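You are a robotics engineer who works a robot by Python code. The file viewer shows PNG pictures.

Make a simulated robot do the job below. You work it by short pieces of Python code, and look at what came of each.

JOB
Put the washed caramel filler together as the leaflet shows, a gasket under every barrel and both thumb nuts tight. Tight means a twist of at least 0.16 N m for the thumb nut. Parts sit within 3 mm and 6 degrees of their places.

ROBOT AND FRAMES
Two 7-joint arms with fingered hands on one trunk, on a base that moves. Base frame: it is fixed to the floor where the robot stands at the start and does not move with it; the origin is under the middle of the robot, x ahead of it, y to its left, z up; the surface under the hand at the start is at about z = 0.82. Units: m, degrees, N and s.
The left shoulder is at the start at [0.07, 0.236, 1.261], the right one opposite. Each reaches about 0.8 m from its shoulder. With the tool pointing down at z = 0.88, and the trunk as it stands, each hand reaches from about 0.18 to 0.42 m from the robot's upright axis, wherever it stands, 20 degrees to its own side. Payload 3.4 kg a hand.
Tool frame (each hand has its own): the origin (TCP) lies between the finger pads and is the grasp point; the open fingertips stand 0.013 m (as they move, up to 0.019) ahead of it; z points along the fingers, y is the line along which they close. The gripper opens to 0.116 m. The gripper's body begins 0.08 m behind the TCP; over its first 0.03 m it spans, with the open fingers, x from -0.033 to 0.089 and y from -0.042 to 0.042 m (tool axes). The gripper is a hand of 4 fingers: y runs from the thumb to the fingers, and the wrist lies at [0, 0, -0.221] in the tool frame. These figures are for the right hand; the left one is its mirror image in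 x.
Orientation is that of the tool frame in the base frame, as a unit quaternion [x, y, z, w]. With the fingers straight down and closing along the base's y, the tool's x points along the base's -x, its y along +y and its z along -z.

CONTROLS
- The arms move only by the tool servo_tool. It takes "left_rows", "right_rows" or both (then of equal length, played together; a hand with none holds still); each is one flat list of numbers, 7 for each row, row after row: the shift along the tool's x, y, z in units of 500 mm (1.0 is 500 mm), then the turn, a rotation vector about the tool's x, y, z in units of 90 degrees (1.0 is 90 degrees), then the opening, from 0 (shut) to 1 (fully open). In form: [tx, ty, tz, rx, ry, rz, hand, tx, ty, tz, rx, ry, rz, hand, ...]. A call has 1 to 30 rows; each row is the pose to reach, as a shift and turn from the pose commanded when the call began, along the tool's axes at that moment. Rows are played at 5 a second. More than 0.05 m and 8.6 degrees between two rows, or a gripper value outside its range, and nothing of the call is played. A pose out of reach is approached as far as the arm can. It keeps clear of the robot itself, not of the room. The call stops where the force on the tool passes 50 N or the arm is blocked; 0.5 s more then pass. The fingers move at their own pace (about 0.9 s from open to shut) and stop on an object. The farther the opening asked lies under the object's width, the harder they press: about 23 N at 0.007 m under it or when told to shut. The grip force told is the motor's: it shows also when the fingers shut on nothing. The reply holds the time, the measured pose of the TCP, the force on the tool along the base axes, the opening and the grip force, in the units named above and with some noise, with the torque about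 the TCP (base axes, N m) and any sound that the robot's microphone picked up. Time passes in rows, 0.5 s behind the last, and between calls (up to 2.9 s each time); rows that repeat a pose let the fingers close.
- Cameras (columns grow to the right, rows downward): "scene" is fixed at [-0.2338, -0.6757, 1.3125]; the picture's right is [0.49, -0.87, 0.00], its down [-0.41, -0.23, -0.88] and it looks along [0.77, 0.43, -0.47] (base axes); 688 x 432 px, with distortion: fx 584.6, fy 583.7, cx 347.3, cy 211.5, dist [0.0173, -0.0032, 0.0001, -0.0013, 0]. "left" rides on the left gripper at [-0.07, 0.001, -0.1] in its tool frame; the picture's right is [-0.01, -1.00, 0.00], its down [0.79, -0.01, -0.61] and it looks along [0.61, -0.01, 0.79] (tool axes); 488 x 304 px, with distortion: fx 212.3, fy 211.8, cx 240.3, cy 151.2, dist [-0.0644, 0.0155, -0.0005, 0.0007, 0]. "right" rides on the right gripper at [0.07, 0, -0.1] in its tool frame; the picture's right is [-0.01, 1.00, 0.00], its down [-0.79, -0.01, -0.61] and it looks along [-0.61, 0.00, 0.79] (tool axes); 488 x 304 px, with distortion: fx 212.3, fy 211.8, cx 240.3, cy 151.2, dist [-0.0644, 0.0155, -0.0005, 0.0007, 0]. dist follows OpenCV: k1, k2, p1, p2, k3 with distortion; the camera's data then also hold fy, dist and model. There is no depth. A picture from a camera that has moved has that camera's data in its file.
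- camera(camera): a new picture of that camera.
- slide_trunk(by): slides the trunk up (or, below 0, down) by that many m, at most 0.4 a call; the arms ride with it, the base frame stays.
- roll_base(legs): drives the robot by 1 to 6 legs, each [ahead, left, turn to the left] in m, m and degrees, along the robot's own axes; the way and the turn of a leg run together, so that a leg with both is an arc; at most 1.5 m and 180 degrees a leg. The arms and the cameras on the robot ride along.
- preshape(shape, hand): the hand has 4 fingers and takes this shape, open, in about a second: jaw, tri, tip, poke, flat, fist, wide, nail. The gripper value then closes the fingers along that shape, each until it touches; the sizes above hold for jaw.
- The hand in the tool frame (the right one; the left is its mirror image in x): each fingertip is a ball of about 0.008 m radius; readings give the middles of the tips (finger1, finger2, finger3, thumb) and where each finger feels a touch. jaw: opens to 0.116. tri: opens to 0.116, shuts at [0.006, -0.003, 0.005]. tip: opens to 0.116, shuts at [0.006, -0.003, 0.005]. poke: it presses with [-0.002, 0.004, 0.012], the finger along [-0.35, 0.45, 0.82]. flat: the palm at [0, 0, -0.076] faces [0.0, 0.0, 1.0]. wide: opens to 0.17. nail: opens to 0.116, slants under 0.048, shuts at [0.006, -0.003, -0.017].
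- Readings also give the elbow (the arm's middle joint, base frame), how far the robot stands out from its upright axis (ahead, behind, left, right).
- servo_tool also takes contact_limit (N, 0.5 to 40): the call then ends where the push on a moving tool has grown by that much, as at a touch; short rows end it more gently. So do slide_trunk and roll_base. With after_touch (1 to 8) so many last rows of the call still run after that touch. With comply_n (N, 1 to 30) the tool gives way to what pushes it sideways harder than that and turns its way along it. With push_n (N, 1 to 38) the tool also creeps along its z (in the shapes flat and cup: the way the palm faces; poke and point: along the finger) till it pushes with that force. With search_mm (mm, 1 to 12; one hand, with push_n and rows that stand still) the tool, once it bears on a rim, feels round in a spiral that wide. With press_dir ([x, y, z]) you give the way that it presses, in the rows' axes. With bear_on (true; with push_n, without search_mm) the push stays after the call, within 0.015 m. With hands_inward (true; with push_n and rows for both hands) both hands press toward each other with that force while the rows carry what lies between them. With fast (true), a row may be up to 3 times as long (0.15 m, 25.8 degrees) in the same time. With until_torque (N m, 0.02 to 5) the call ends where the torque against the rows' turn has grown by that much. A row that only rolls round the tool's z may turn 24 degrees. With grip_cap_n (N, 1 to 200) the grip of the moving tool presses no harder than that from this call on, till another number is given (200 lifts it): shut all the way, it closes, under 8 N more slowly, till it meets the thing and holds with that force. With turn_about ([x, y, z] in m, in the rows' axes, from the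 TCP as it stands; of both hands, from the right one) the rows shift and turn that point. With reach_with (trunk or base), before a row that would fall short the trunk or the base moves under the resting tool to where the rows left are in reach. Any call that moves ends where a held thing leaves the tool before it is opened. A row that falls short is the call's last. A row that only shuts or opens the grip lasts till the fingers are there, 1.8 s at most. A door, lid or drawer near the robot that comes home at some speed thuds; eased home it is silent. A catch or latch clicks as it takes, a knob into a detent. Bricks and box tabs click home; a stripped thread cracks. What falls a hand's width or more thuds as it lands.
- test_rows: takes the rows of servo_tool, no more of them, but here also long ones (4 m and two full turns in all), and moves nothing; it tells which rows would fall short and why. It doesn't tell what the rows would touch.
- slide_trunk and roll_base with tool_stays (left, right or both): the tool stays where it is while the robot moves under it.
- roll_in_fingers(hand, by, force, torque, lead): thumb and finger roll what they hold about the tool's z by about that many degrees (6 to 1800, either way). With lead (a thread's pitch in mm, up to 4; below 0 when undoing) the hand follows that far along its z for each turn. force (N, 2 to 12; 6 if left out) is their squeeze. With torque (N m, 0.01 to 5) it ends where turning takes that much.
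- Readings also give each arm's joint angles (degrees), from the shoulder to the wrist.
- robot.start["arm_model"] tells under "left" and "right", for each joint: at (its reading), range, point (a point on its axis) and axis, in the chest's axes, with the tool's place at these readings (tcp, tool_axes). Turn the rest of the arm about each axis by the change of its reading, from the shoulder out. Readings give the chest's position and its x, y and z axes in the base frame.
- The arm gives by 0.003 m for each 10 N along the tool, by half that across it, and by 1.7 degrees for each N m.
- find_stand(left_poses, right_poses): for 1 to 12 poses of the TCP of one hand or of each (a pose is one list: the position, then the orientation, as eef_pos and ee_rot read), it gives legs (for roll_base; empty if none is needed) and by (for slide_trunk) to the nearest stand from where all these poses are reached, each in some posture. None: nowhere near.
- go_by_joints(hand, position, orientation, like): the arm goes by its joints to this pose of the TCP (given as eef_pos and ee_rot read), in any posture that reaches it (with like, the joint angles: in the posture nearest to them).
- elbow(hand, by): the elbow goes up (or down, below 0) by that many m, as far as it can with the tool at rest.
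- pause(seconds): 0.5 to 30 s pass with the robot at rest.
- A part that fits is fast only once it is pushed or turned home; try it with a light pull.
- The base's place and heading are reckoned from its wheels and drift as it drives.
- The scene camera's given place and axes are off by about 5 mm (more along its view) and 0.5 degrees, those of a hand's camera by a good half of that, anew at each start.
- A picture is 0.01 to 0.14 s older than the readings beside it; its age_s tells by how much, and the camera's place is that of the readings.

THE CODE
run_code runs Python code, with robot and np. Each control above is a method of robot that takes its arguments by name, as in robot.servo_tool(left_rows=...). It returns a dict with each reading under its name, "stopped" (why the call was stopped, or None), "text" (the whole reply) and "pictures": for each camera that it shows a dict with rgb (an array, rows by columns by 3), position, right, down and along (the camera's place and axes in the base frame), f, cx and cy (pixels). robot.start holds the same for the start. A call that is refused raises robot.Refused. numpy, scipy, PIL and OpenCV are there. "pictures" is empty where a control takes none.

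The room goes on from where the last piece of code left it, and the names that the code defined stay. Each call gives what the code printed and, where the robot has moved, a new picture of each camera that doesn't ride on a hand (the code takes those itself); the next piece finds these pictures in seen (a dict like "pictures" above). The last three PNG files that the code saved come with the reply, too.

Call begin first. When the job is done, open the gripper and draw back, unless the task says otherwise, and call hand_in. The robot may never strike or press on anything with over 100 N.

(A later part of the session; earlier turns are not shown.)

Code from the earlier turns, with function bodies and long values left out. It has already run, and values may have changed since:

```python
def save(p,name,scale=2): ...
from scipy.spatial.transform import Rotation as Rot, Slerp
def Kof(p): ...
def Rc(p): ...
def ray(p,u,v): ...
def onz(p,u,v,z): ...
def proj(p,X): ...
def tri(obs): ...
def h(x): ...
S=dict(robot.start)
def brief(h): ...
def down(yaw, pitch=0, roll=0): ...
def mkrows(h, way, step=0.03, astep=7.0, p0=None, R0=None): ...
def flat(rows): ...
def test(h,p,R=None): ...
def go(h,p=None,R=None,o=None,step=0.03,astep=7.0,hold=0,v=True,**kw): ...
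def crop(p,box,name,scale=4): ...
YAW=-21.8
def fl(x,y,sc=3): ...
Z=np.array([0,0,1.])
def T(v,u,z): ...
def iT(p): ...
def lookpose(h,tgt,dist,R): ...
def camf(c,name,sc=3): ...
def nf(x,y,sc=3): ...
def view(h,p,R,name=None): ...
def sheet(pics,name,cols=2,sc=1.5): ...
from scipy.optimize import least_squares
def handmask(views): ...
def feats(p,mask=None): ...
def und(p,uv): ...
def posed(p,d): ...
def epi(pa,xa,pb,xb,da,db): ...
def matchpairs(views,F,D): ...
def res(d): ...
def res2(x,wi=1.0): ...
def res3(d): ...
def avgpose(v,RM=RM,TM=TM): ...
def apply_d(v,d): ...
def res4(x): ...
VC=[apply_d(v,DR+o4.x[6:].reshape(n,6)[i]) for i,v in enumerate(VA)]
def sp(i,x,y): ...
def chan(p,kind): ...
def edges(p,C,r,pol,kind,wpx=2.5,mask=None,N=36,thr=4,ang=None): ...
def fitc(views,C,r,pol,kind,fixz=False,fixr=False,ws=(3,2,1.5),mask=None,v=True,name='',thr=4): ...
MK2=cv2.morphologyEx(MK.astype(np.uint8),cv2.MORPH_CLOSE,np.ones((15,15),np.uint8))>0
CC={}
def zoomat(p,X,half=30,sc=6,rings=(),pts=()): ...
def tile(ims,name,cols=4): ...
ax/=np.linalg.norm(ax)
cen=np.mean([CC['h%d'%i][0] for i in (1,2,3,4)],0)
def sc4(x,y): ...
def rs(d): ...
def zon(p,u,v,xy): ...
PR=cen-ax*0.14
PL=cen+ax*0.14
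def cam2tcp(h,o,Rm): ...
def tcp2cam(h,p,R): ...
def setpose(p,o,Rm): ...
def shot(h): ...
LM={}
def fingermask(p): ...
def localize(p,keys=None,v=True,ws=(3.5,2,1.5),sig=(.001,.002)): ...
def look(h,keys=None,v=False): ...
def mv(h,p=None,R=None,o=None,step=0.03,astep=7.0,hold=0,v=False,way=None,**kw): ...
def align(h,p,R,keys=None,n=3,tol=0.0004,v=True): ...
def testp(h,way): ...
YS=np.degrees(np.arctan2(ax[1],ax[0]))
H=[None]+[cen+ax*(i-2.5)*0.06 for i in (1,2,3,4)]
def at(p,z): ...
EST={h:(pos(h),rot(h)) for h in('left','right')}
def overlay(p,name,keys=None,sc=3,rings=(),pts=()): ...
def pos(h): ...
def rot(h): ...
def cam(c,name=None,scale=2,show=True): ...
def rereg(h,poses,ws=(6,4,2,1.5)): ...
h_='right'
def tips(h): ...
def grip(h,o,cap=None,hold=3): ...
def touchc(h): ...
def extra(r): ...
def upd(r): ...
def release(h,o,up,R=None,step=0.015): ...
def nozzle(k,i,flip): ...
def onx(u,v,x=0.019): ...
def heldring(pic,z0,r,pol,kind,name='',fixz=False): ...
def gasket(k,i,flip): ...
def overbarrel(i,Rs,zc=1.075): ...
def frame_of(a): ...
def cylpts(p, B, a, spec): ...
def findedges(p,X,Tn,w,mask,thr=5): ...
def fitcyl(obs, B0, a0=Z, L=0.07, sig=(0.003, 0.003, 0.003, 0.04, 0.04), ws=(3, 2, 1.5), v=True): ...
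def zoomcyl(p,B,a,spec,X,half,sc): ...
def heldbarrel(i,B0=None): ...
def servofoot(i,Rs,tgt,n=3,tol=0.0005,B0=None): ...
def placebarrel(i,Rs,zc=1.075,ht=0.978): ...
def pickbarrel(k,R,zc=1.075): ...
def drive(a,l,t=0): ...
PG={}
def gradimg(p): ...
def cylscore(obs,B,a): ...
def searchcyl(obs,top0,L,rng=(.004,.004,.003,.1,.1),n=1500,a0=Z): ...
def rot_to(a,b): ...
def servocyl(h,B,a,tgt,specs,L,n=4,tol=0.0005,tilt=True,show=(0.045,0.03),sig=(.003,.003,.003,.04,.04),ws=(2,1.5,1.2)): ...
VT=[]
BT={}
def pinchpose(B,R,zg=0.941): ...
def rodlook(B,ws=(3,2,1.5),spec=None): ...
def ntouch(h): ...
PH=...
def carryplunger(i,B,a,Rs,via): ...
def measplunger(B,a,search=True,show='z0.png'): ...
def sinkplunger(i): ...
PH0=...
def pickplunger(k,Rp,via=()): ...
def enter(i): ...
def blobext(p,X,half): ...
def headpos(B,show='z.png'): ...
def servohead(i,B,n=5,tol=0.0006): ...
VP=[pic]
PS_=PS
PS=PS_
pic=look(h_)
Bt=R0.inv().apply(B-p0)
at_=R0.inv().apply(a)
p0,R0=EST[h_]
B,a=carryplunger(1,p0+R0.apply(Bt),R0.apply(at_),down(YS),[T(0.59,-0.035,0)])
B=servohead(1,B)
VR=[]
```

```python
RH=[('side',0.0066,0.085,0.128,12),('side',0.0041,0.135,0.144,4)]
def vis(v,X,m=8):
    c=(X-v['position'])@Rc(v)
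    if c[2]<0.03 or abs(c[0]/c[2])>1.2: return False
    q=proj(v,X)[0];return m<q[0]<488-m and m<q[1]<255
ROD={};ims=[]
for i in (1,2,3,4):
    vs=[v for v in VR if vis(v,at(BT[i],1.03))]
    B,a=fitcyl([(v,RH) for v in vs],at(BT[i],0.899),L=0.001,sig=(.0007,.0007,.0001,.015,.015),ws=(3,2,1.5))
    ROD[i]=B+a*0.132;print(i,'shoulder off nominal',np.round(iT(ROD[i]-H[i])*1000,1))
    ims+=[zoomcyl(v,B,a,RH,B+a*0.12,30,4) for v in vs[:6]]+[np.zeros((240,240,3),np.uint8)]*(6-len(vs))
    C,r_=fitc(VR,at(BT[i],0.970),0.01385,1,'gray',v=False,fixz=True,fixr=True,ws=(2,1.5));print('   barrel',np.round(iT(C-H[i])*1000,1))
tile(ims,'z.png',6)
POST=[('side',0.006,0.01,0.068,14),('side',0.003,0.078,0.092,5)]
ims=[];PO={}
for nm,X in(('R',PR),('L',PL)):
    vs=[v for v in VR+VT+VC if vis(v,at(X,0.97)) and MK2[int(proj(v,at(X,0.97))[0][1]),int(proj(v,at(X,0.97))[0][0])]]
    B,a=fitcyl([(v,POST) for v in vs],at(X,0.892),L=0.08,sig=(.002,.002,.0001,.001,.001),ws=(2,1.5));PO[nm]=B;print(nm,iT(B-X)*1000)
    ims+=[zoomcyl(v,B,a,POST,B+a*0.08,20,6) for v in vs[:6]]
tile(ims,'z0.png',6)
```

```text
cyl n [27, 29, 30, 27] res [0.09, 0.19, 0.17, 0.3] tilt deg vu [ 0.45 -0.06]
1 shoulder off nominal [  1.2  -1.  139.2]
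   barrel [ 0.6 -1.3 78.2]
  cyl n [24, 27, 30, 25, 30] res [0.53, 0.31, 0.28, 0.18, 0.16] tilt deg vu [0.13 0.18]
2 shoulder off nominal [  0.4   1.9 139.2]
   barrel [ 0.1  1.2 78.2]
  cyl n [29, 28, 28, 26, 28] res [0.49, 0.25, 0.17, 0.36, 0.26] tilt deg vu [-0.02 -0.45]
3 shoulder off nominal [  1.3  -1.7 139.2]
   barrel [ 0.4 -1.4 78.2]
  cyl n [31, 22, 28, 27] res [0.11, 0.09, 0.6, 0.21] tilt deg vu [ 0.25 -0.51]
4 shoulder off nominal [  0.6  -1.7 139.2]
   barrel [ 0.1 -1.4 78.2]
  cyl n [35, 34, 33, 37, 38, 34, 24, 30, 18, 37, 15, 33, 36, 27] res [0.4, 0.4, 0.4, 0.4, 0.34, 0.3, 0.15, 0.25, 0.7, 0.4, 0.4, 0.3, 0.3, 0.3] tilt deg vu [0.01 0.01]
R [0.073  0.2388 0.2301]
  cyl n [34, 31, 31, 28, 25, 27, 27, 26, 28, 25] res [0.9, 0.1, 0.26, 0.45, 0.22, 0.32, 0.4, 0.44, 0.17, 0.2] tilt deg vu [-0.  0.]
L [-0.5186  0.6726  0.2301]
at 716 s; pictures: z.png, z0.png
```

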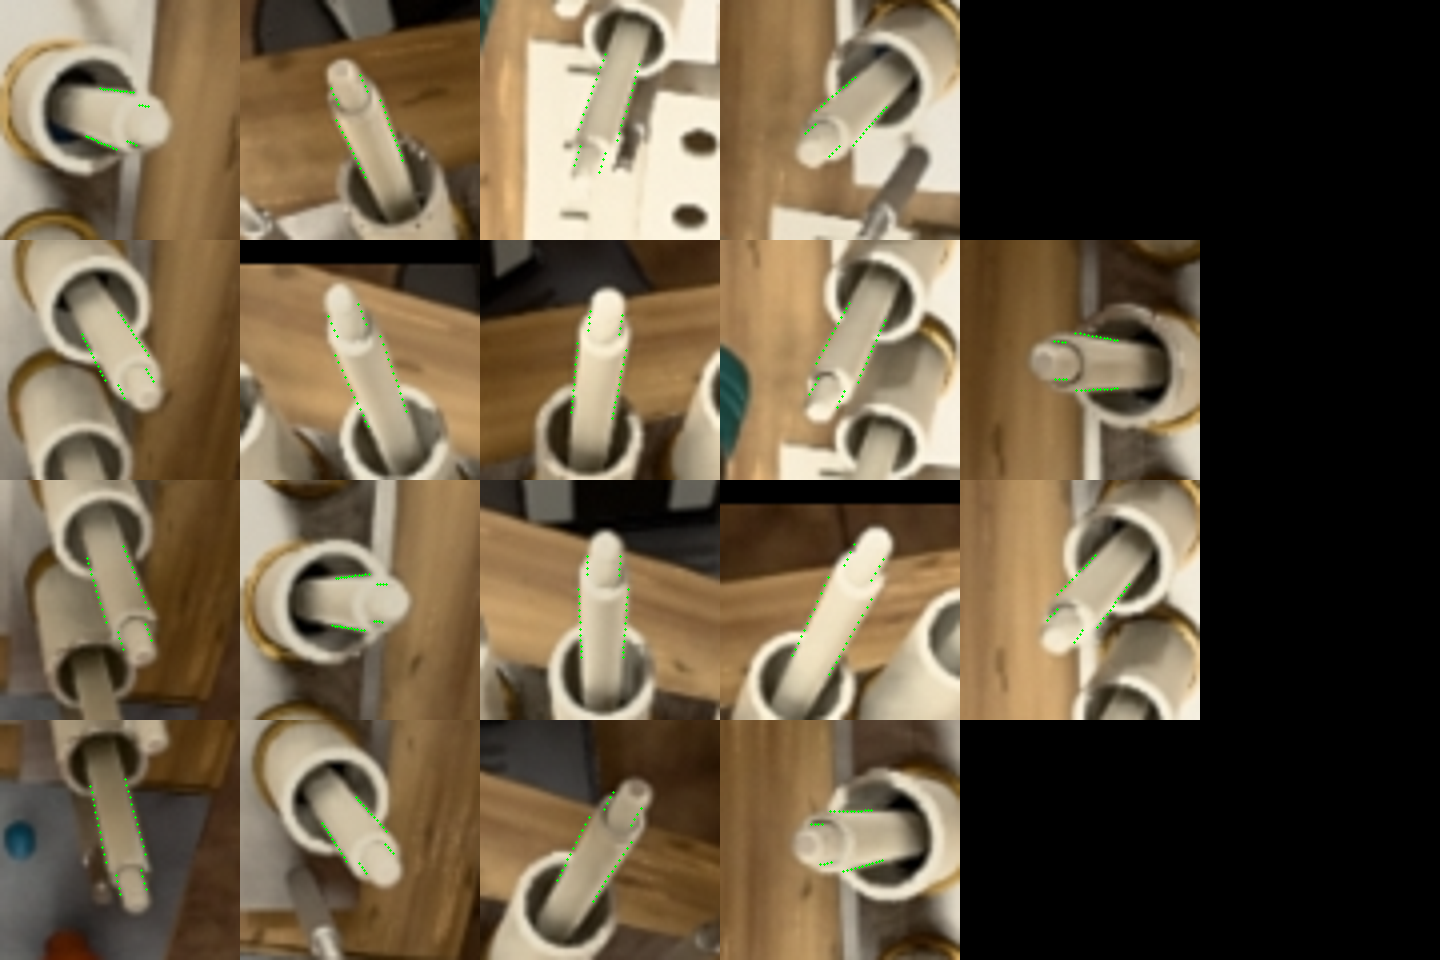

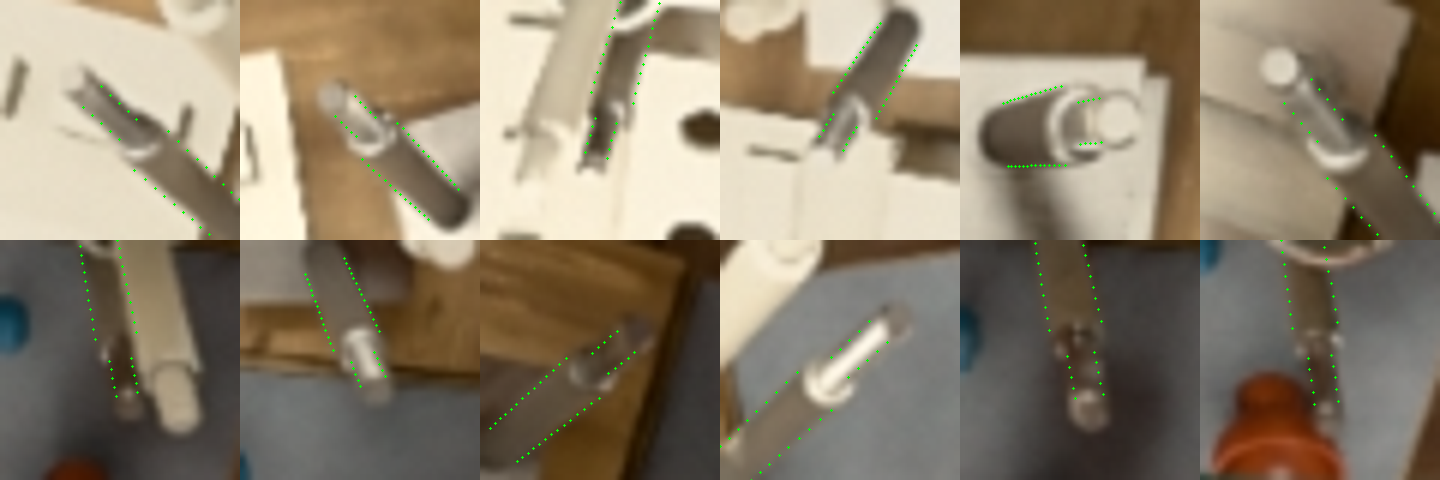

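```python
TPc=np.mean([CC['tp%d'%i][0] for i in range(6)],0);tpa=CC['tp5'][0]-CC['tp0'][0];tpa[2]=0;tpa/=np.linalg.norm(tpa);YT=np.degrees(np.arctan2(tpa[1],tpa[0]));print(iT(TPc),YT)
Rt=down(YT)
def segdist(p,a,b):
    t=np.clip((p-a)@(b-a)/((b-a)@(b-a)),0,1);return np.linalg.norm(p-a-t*(b-a))
def armclear(h=h_):
    w=pos(h)-rot(h).apply([0,0,0.221]);e=np.array(S[h+'_elbow'])
    print('  forearm axis to rod tops',[round(segdist(at(H[i],1.049),w,e),3) for i in (1,2,3,4)],'elbow',iT(e),'wrist',iT(w))
mv(h_,way=[(T(0.60,0.02,1.13),down(YAW),0.45),(at(TPc,1.12),Rt,None),(at(TPc,0.96),Rt,None)],hold=1,v=True);armclear()
p1_=look(h_,v=True)
mv(h_,at(TPc,0.89),Rt,step=0.015,contact_limit=4,hold=1,v=True);armclear()
p2_=look(h_,v=True)
overlay(p1_,'o.png');overlay(p2_,'o2.png',pts=[TPc+np.cross(Z,tpa)*s+tpa*t for s in(-0.02,0.02) for t in(-0.04,0,0.04)])
```

```text
[0.5932 0.0421 0.8381] 67.27348192811908
right t 723.7 p [ 0.5635 -0.181   0.9604] yaw 67.2 z [-0.0028  0.0006 -1.    ] F [0.3, 0.4, 0.3] M [0.01, 0.0, -0.01] w 0.0522 ff 0.1 stop None
   elbow [0.3888, -0.3902, 1.3228] joints [90.0, 32.6, -117.8, 88.2, 91.1, -62.0, -102.0]
  forearm axis to rod tops [np.float64(0.183), np.float64(0.171), np.float64(0.177), np.float64(0.201)] elbow [ 0.5059 -0.2179  1.3228] wrist [0.591  0.0413 1.1814]
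  loc ['pb1', 'pb3', 'tp2', 'tp3', 'tp4', 'tp5'] d [ 0.1  1.1  0.5 -0.7  0.3 -0.7] res 0.21
right t 727.0 p [ 0.5698 -0.1829  0.8916] yaw 67.2 z [ 0.0072 -0.     -1.    ] F [1.0, 0.2, 0.0] M [-0.01, -0.02, 0.0] w 0.0522 ff 0.1 stop None
   elbow [0.3917, -0.3638, 1.2852] joints [81.5, 27.4, -119.6, 78.0, 88.5, -55.4, -104.1]
  forearm axis to rod tops [np.float64(0.136), np.float64(0.129), np.float64(0.137), np.float64(0.167)] elbow [ 0.4988 -0.1923  1.2852] wrist [0.5955 0.0412 1.1126]
  loc ['pb1', 'tp2', 'tp3', 'tp4', 'tp5'] d [ 0.2  1.1  0.6 -0.1  0.5 -0.7] res 0.38
at 727 s; pictures: scene, o.png, o2.png
```

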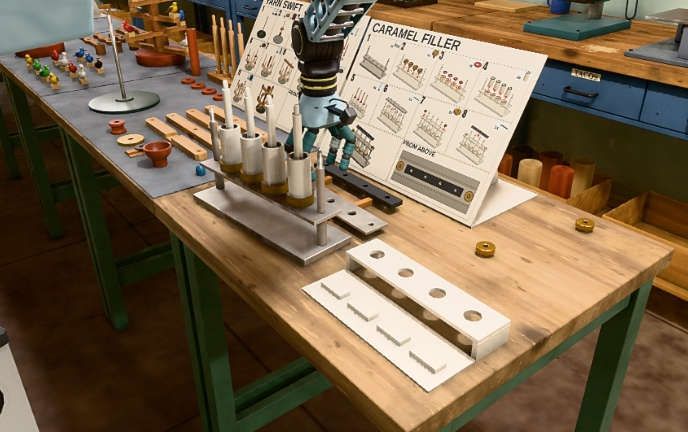

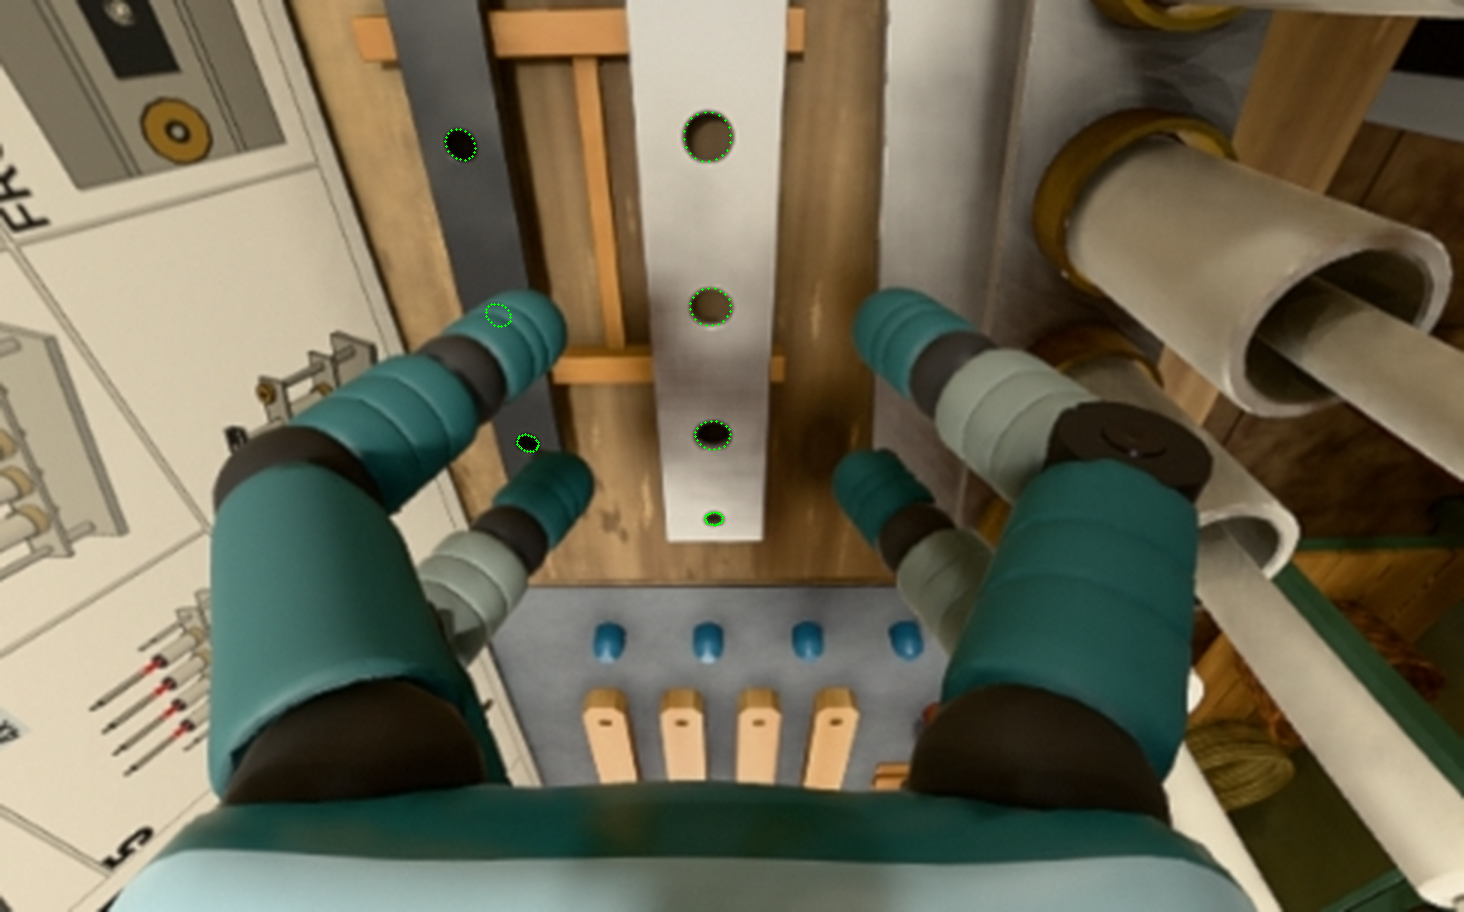

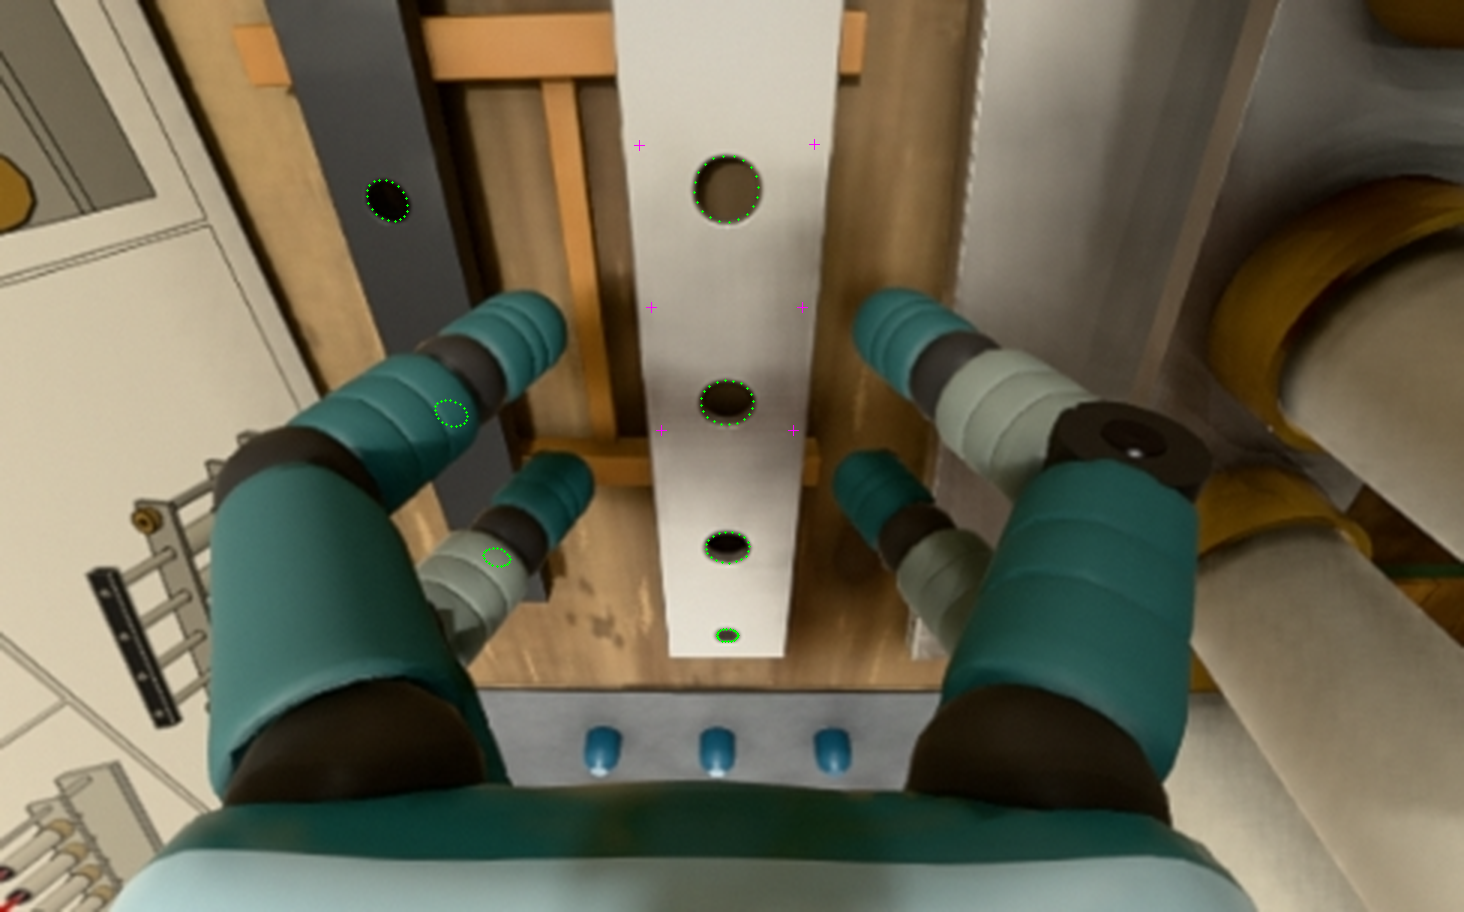

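```python
mv(h_,o=0.475,hold=1)
align(h_,at(TPc,0.862),Rt,n=2)
mv(h_,at(TPc,0.8398),Rt,step=0.003,contact_limit=2,v=True);armclear()
print(S.get('right_touch'))
pic=look(h_,v=True);print(iT(EST[h_][0]-TPc)*1000,tips(h_)[:,2])
overlay(pic,'o.png',pts=tips(h_))
```

```text
align err mm [ -3.11   0.28 -28.98] deg 0.44
  align err mm [2.12 0.2  0.95] deg 0.31
  align err mm [-0.45  0.2   0.43] deg 0.27
right t 731.3 p [ 0.5662 -0.1815  0.8401] yaw 67.2 z [-0.0011  0.0017 -1.    ] F [0.2, -0.2, 0.4] M [0.01, 0.01, 0.01] w 0.0543 ff 0.0 stop None
   elbow [0.3915, -0.3485, 1.2563] joints [75.0, 23.0, -120.9, 68.9, 89.3, -50.8, -107.2]
  forearm axis to rod tops [np.float64(0.103), np.float64(0.103), np.float64(0.12), np.float64(0.153)] elbow [ 0.4929 -0.1782  1.2563] wrist [0.5935 0.0415 1.0611]
None
  loc ['pb1', 'tp2', 'tp3', 'tp4', 'tp5'] d [ 0.9  0.6 -0.   0.2  0.  -0. ] res 0.41
[-0.9219 -0.0254  3.2056] [0.8372 0.8362 0.8367 0.837 ]
at 731 s; pictures: scene, o.png
```

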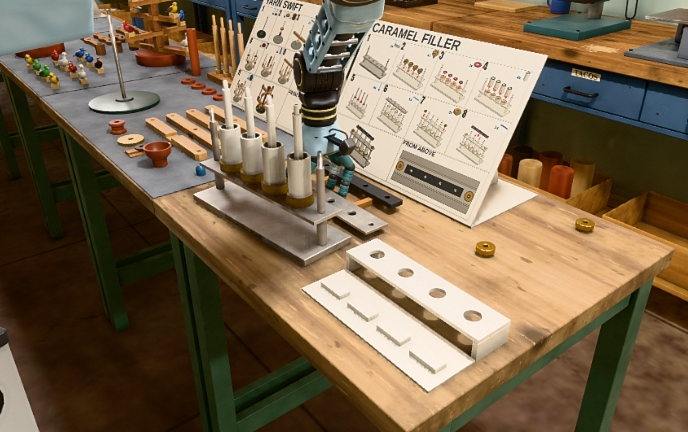

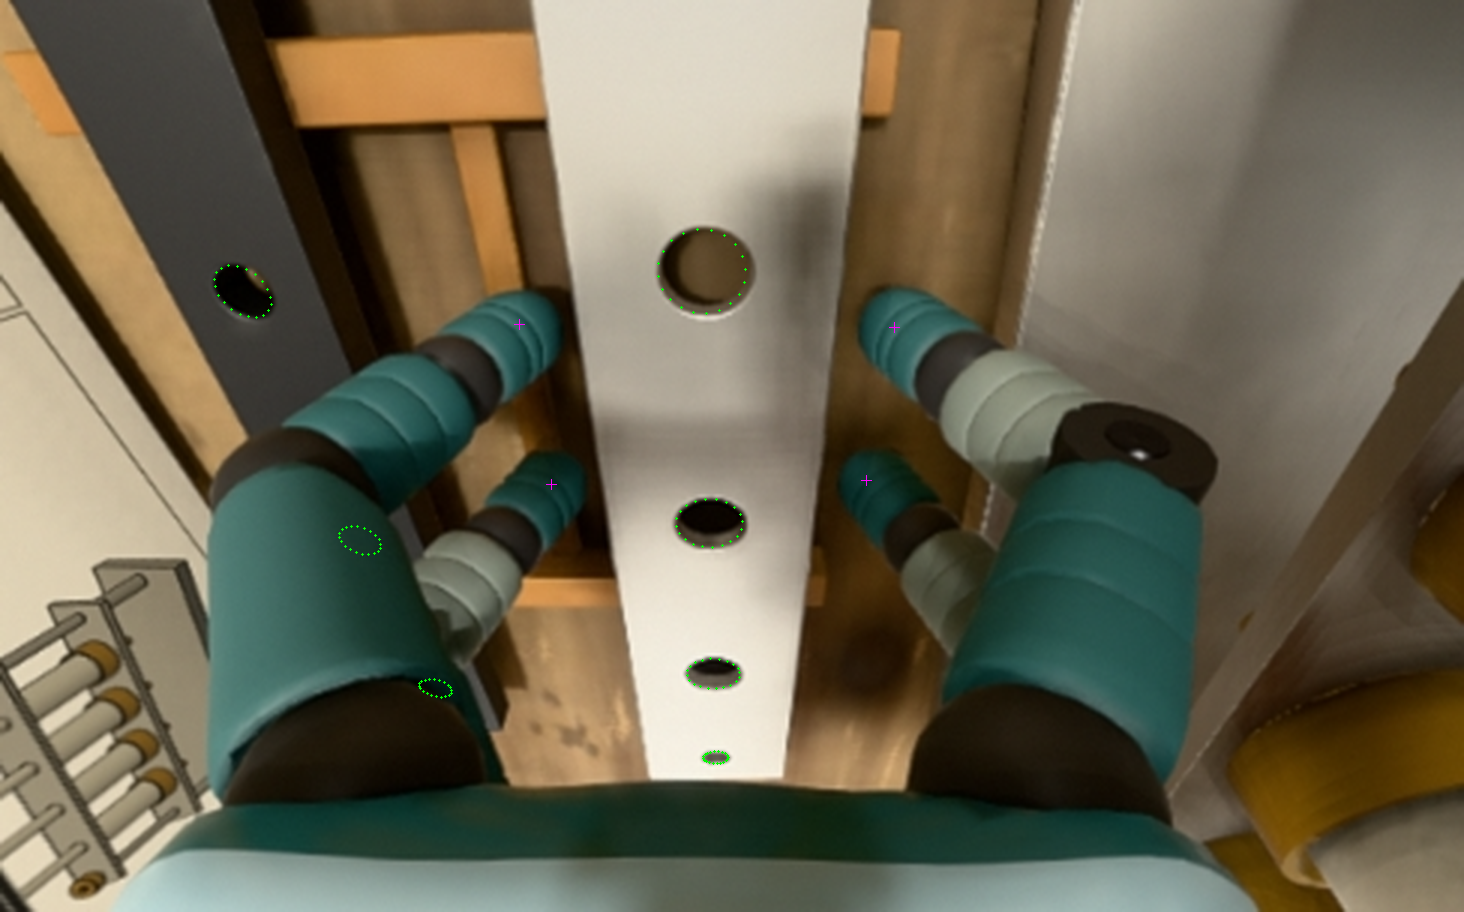

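```python
mv(h_,at(TPc,0.8403),Rt,step=0.002,contact_limit=2,hold=1)
grip(h_,0.42,18,hold=1);grip(h_,0.30,18);print(S.get('right_touch'));assert ntouch(h_)==4
pic0=look(h_);print(iT(EST[h_][0]-TPc)*1000)
TPH={i:LM.pop('tp%d'%i) for i in range(6)}
mv(h_,EST[h_][0]+Z*0.012,Rt,step=0.002,hold=4,v=True);print(S.get('right_touch'),S.get('right_mean force'))
pic=look(h_,v=True)
def fitholes(pic,c0,R0,ss,rs_,ws=(3,2,1.5),sig=(.002,.002,.002,.03,.03,.03),pol=1,v=True):
    # rigid strip with holes along its x axis; returns centre and rotation
    x=np.zeros(6);mask=fingermask(pic);th=np.linspace(0,2*np.pi,36,endpoint=False)
    def geo(x): return c0+x[:3],R0*Rot.from_rotvec(x[3:])
    def pts(x):
        c,R=geo(x);X=np.vstack([np.c_[s+r*np.cos(th),r*np.sin(th),0*th] for s,r in zip(ss,rs_)]);Tn=np.vstack([np.c_[-np.sin(th),np.cos(th),0*th] for s in ss])
        return c+R.apply(X),R.apply(Tn)
    for w in ws:
        X,Tn=pts(x);cc=(X-pic['position'])@Rc(pic);ok0=(cc[:,2]>0.03)&(abs(cc[:,1]/cc[:,2])<0.9)
        e,nr=findedges(pic,X,Tn,w,mask,thr=6);ok=ok0&~np.isnan(e[:,0])
        raw=lambda x:((proj(pic,pts(x)[0])-e)*nr).sum(1)[ok]
        def rs(x):
            q=raw(x);return np.r_[np.sign(q)*np.sqrt(np.log1p((q/0.35)**2))*0.5,x/np.array(sig)]
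        x=least_squares(rs,x,x_scale=[.001]*3+[.01]*3).x
    if v: print('  holes n',ok.reshape(len(ss),-1).sum(1),'res %.2f'%np.median(abs(raw(x))))
    return geo(x)
SS=[-0.14,-0.09,-0.03,0.03,0.09,0.14];RS=[0.0042]+[0.00765]*4+[0.0042]
RP0=Rot.from_euler('z',YT,degrees=True)
c_a,R_a=fitholes(pic0,TPc,RP0,SS,RS);print('on rest',iT(c_a-TPc)*1000,np.degrees((RP0.inv()*R_a).as_rotvec()))
c_b,R_b=fitholes(pic,TPc+Z*0.012,RP0,SS,RS);print('lifted',iT(c_b-TPc)*1000,np.degrees((RP0.inv()*R_b).as_rotvec()))
print('in tool',pic0['R'].inv().apply(c_a-pic0['tcp'])*1000,pic['R'].inv().apply(c_b-pic['tcp'])*1000)
overlay(pic,'o.png',rings=[(c_b+R_b.apply([s,0,0]),r) for s,r in zip(SS,RS)])
```

```text
grip w 0.0493 ff 0.0 F [0.6, 0.5, 0.3] tips [[18.5, 32.1, 4.7], [-18.6, 32.4, 4.6], [-19.1, -33.9, 3.8], [18.9, -32.9, 4.7]]
  grip w 0.0427 ff 18.5 F [0.0, 0.3, -0.2] tips [[18.7, 28.9, 5.0], [-19.7, 29.5, 5.3], [-18.6, -29.5, 3.3], [19.0, -28.6, 2.8]]
[[0.0194, 0.0245, 0.0043], [-0.0187, 0.0235, 0.0049], [-0.0192, -0.0241, 0.0042], [0.0188, -0.0238, 0.0039]]
[-0.2111 -0.4359  1.7427]
right t 736.5 p [ 0.5689 -0.1811  0.8518] yaw 67.2 z [ 0.0033 -0.005  -1.    ] F [-0.3, 0.4, -1.4] M [-0.01, 0.0, -0.03] w 0.0422 ff 17.8 stop None
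   elbow [0.3951, -0.3497, 1.2621] joints [76.4, 23.6, -120.7, 70.7, 88.7, -52.0, -106.2]
[[0.0191, 0.0242, 0.0047], [-0.0192, 0.0235, 0.0051], [-0.0192, -0.0241, 0.0053], [0.019, -0.0244, 0.0039]] [-0.04, 0.01, -1.54]
  loc ['pb1'] d [-0.3 -0.3  0.5  0.1  0.1  0.1] res 0.51
  holes n [ 0  0 26 36 36 36] res 0.25
on rest [-0.1281 -0.6712  1.4404] [-0.0783  0.4048  0.0237]
  holes n [ 0  0 31 32 36 36] res 0.20
lifted [ 0.6676  0.0637 13.0353] [ 0.5385  0.8797 -0.3812]
in tool [ 0.2345 -0.088   0.3015] [0.7271 0.9519 0.1122]
at 737 s; pictures: scene, o.png
```

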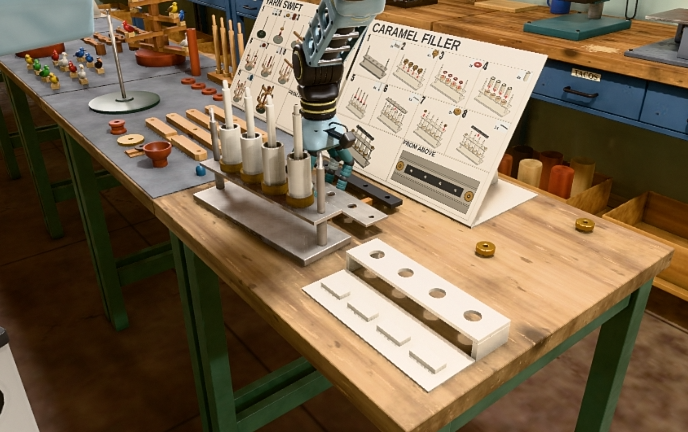

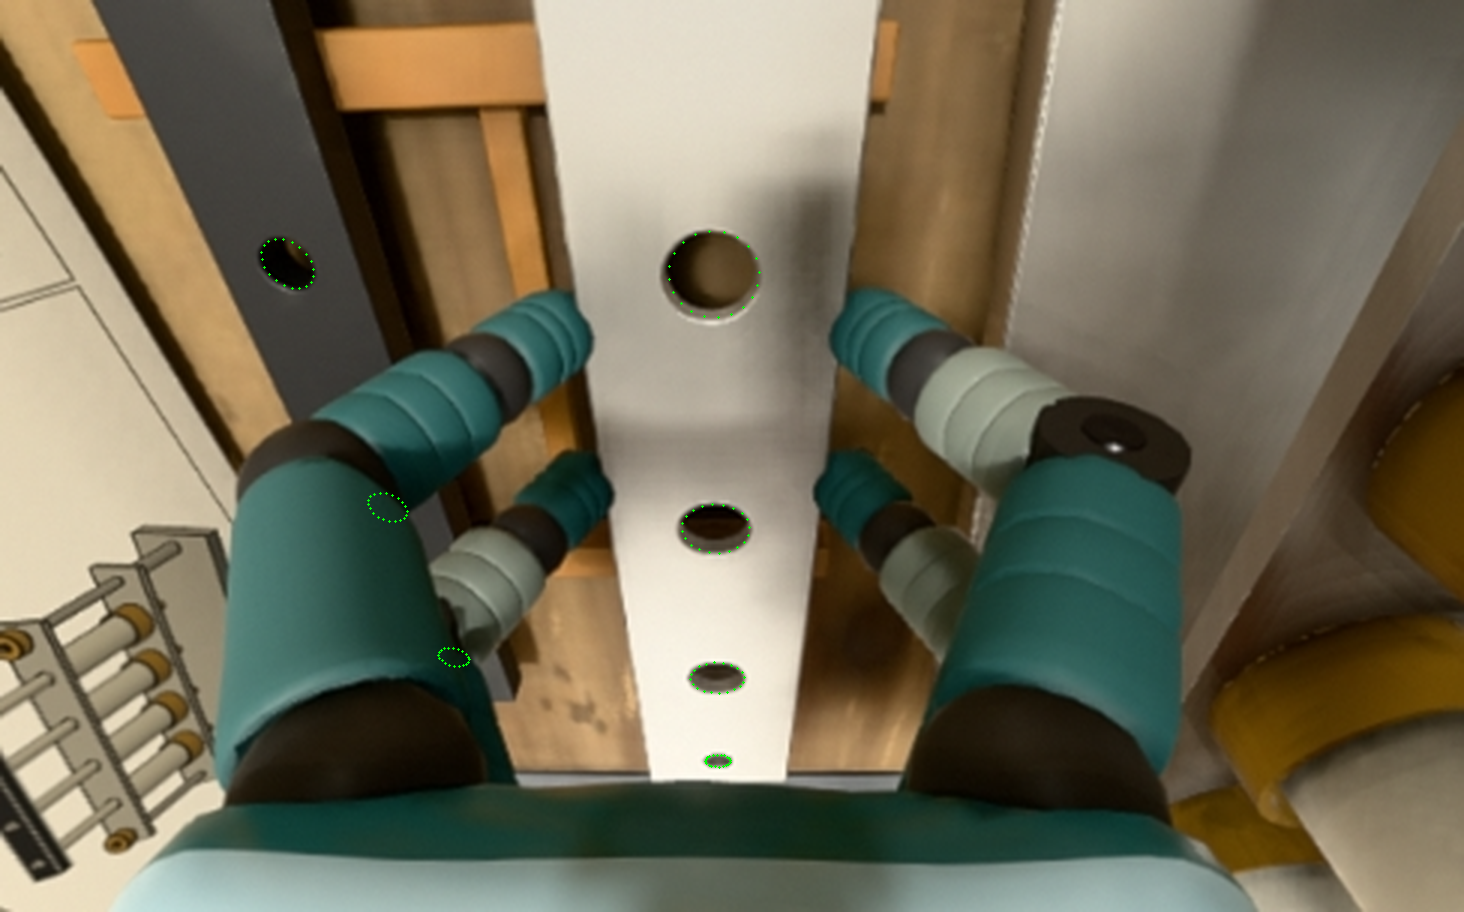

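```python
ct=pic['R'].inv().apply(c_b-pic['tcp']);Rrel=pic['R'].inv()*R_b
def platepose(h=h_,v=True,ss=None,rs_=None):
    global ct,Rrel
    pic=look(h,v=v)
    c,R=fitholes(pic,pic['tcp']+pic['R'].apply(ct),pic['R']*Rrel,ss or SS,rs_ or RS,sig=(.001,.001,.0007,.01,.01,.01),v=v)
    ct=pic['R'].inv().apply(c-pic['tcp']);Rrel=pic['R'].inv()*R
    if v: print('  in tool',np.round(ct*1000,2),'off centre (s,t,z)',np.round([(c-cen)@ax*1000,(c-cen)@nx*1000,c[2]*1000],2),'ang',np.round(np.degrees((RS0.inv()*R).as_rotvec()),2))
    return c,R,pic
nx=np.cross(Z,ax);RS0=Rot.from_euler('z',YS,degrees=True)
def tcpfor(c,R):
    Rh=R*Rrel.inv();return c-Rh.apply(ct),Rh
p0,R0=EST[h_]
mv(h_,way=[(at(p0,1.085),R0,None),(*tcpfor(at(cen,1.085),RS0),None)],step=0.02,astep=4,hold=2,v=True);print(S.get('right_touch'))
c,R,pic=platepose()
mv(h_,*tcpfor(at(cen,1.062),RS0),step=0.005,contact_limit=2,hold=1);assert not S['stopped']
c,R,pic=platepose()
s_=cam('scene',show=False)
overlay(pic,'o.png',rings=[(c+R.apply([s,0,0]),r) for s,r in zip(SS,RS)],pts=[at(ROD[i],1.048) for i in(1,2,3,4)])
tile([zoomat(s_,at(cen,1.03),75,7,rings=[(c+R.apply([s,0,0]),r) for s,r in zip(SS,RS)])],'s.png')
```

```text
right t 740.8 p [ 0.4635 -0.1368  1.0863] yaw 73.8 z [ 0.016   0.012  -0.9998] F [0.9, 0.3, -2.7] M [0.03, -0.02, 0.04] w 0.0422 ff 17.5 stop None
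   elbow [0.3672, -0.4176, 1.3924] joints [106.9, 40.1, -113.0, 119.9, 94.6, -72.4, -87.2]
[[0.0191, 0.0248, 0.0044], [-0.0189, 0.0238, 0.0052], [-0.0192, -0.0248, 0.0051], [0.0197, -0.0235, 0.0044]]
  loc ['pb1', 'pb2', 'pb3'] d [ 0.2 -0.1  0.3  0.3  0.8 -0.2] res 0.11
  holes n [ 0  0 31 27 36 36] res 0.21
  in tool [0.69 0.96 0.06] off centre (s,t,z) [  -2.07    1.66 1086.27] ang [ 0.02 -0.1  -0.02]
  loc ['pb1', 'pb2', 'pb3'] d [ 0.3  0.4  0.  -0.6  0.6 -0.3] res 0.11
  holes n [ 0  0 33 21 36 36] res 0.19
  in tool [0.59 0.97 0.14] off centre (s,t,z) [   1.18   -1.04 1061.78] ang [ 0.07 -0.03  0.01]
at 742 s; pictures: scene, o.png, s.png
```

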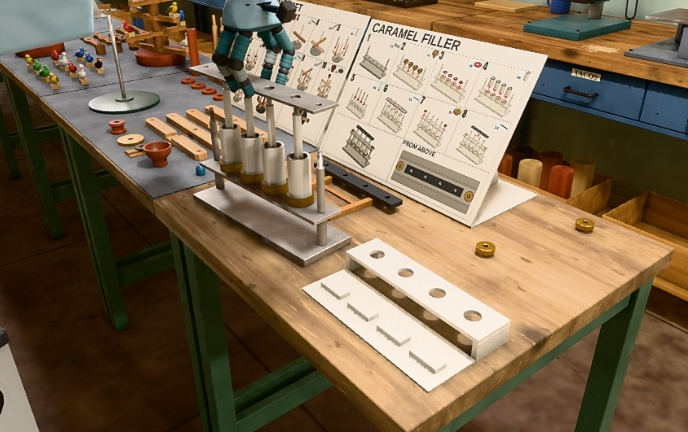

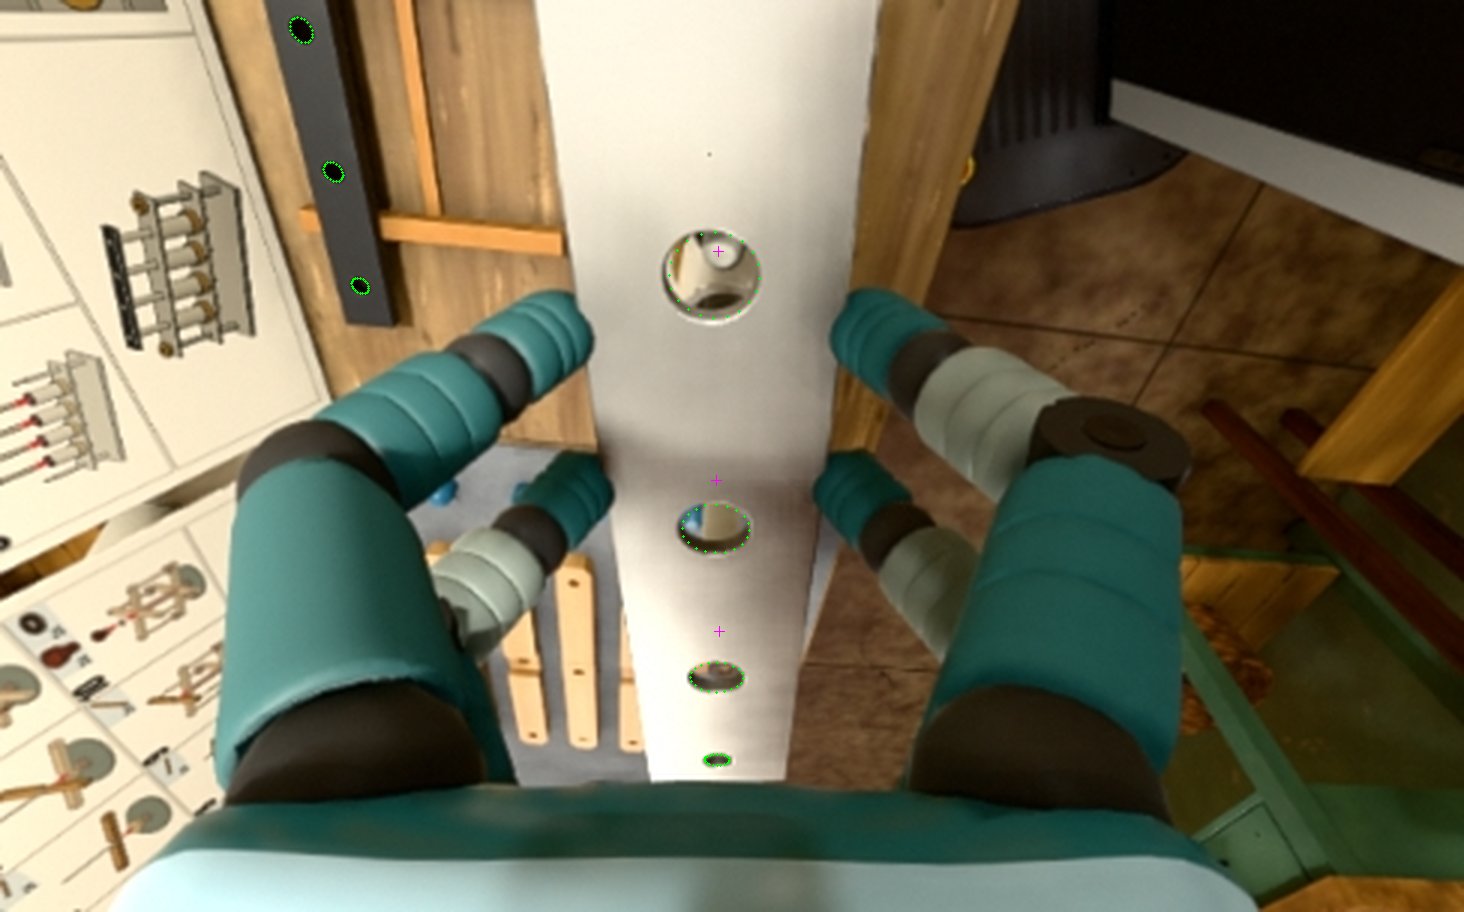

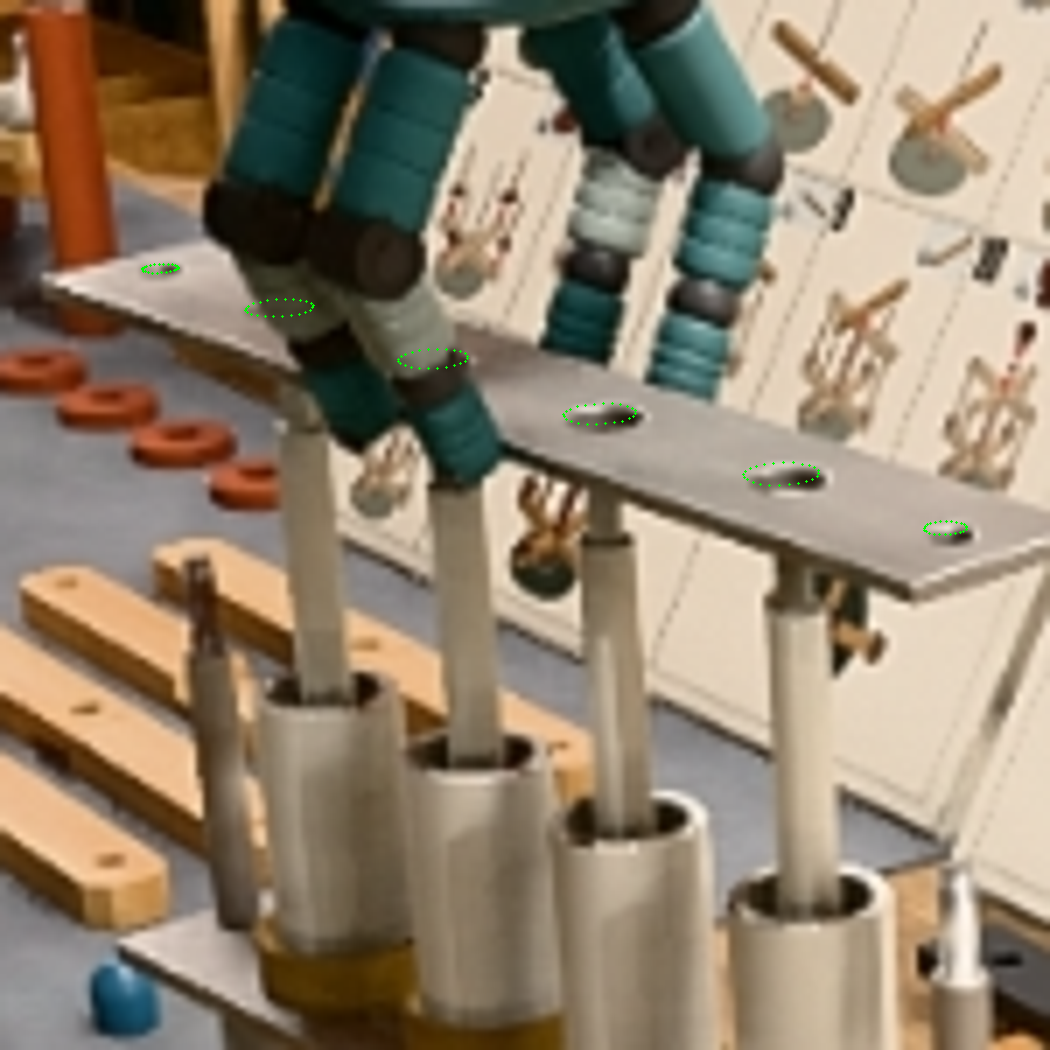

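```python
def plateto(s,t,z,tilt=0,step=0.002,lim=2,hold=0):
    R=RS0*Rot.from_euler('y',tilt,degrees=True)
    mv(h_,*tcpfor(at(cen+ax*s/1000+nx*t/1000,z),R),step=step,astep=1.0,contact_limit=lim,hold=hold)
    return not S['stopped']
def platesrv(s,t,z,tilt=0,n=3,tol=0.5):
    for k in range(n):
        assert plateto(s,t,z,tilt,hold=1)
        c,R,pic=platepose(v=False);e=np.array([(c-cen)@ax*1000-s,(c-cen)@nx*1000-t,(c[2]-z)*1000]);ea=np.degrees(((RS0*Rot.from_euler('y',tilt,degrees=True)).inv()*R).as_rotvec())
        print('  err',np.round(e,2),np.round(ea,2),'F',S['right_contact_force'])
        if np.linalg.norm(e[:2])<tol and abs(e[2])<0.8 and abs(ea[2])<0.25: break
    return c,R,pic
platesrv(-0.3,-0.7,1.059,0)
c,R,pic=platesrv(-1.0,-0.8,1.0435,3)
s_=cam('scene',show=False)
overlay(pic,'o.png',rings=[(c+R.apply([s,0,0]),r) for s,r in zip(SS,RS)],pts=[at(ROD[i],1.048) for i in(1,2,3,4)])
tile([zoomat(s_,at(cen,1.03),75,7)],'s.png')
```

```text
err [-0.29  0.16 -0.04] [-0.35  0.24 -0.03] F [-0.2, -0.6, -1.6]
  err [-0.09  0.39 -1.32] [ 0.16 -0.27  0.08] F [-0.7, -0.5, -1.6]
  err [-0.15  0.3   1.42] [ 0.34 -0.24  0.05] F [-0.1, -0.3, -2.5]
  err [-0.6  -1.46 -0.67] [0.03 0.2  0.23] F [-0.8, 0.3, -1.2]
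at 746 s; pictures: scene, o.png, s.png
```

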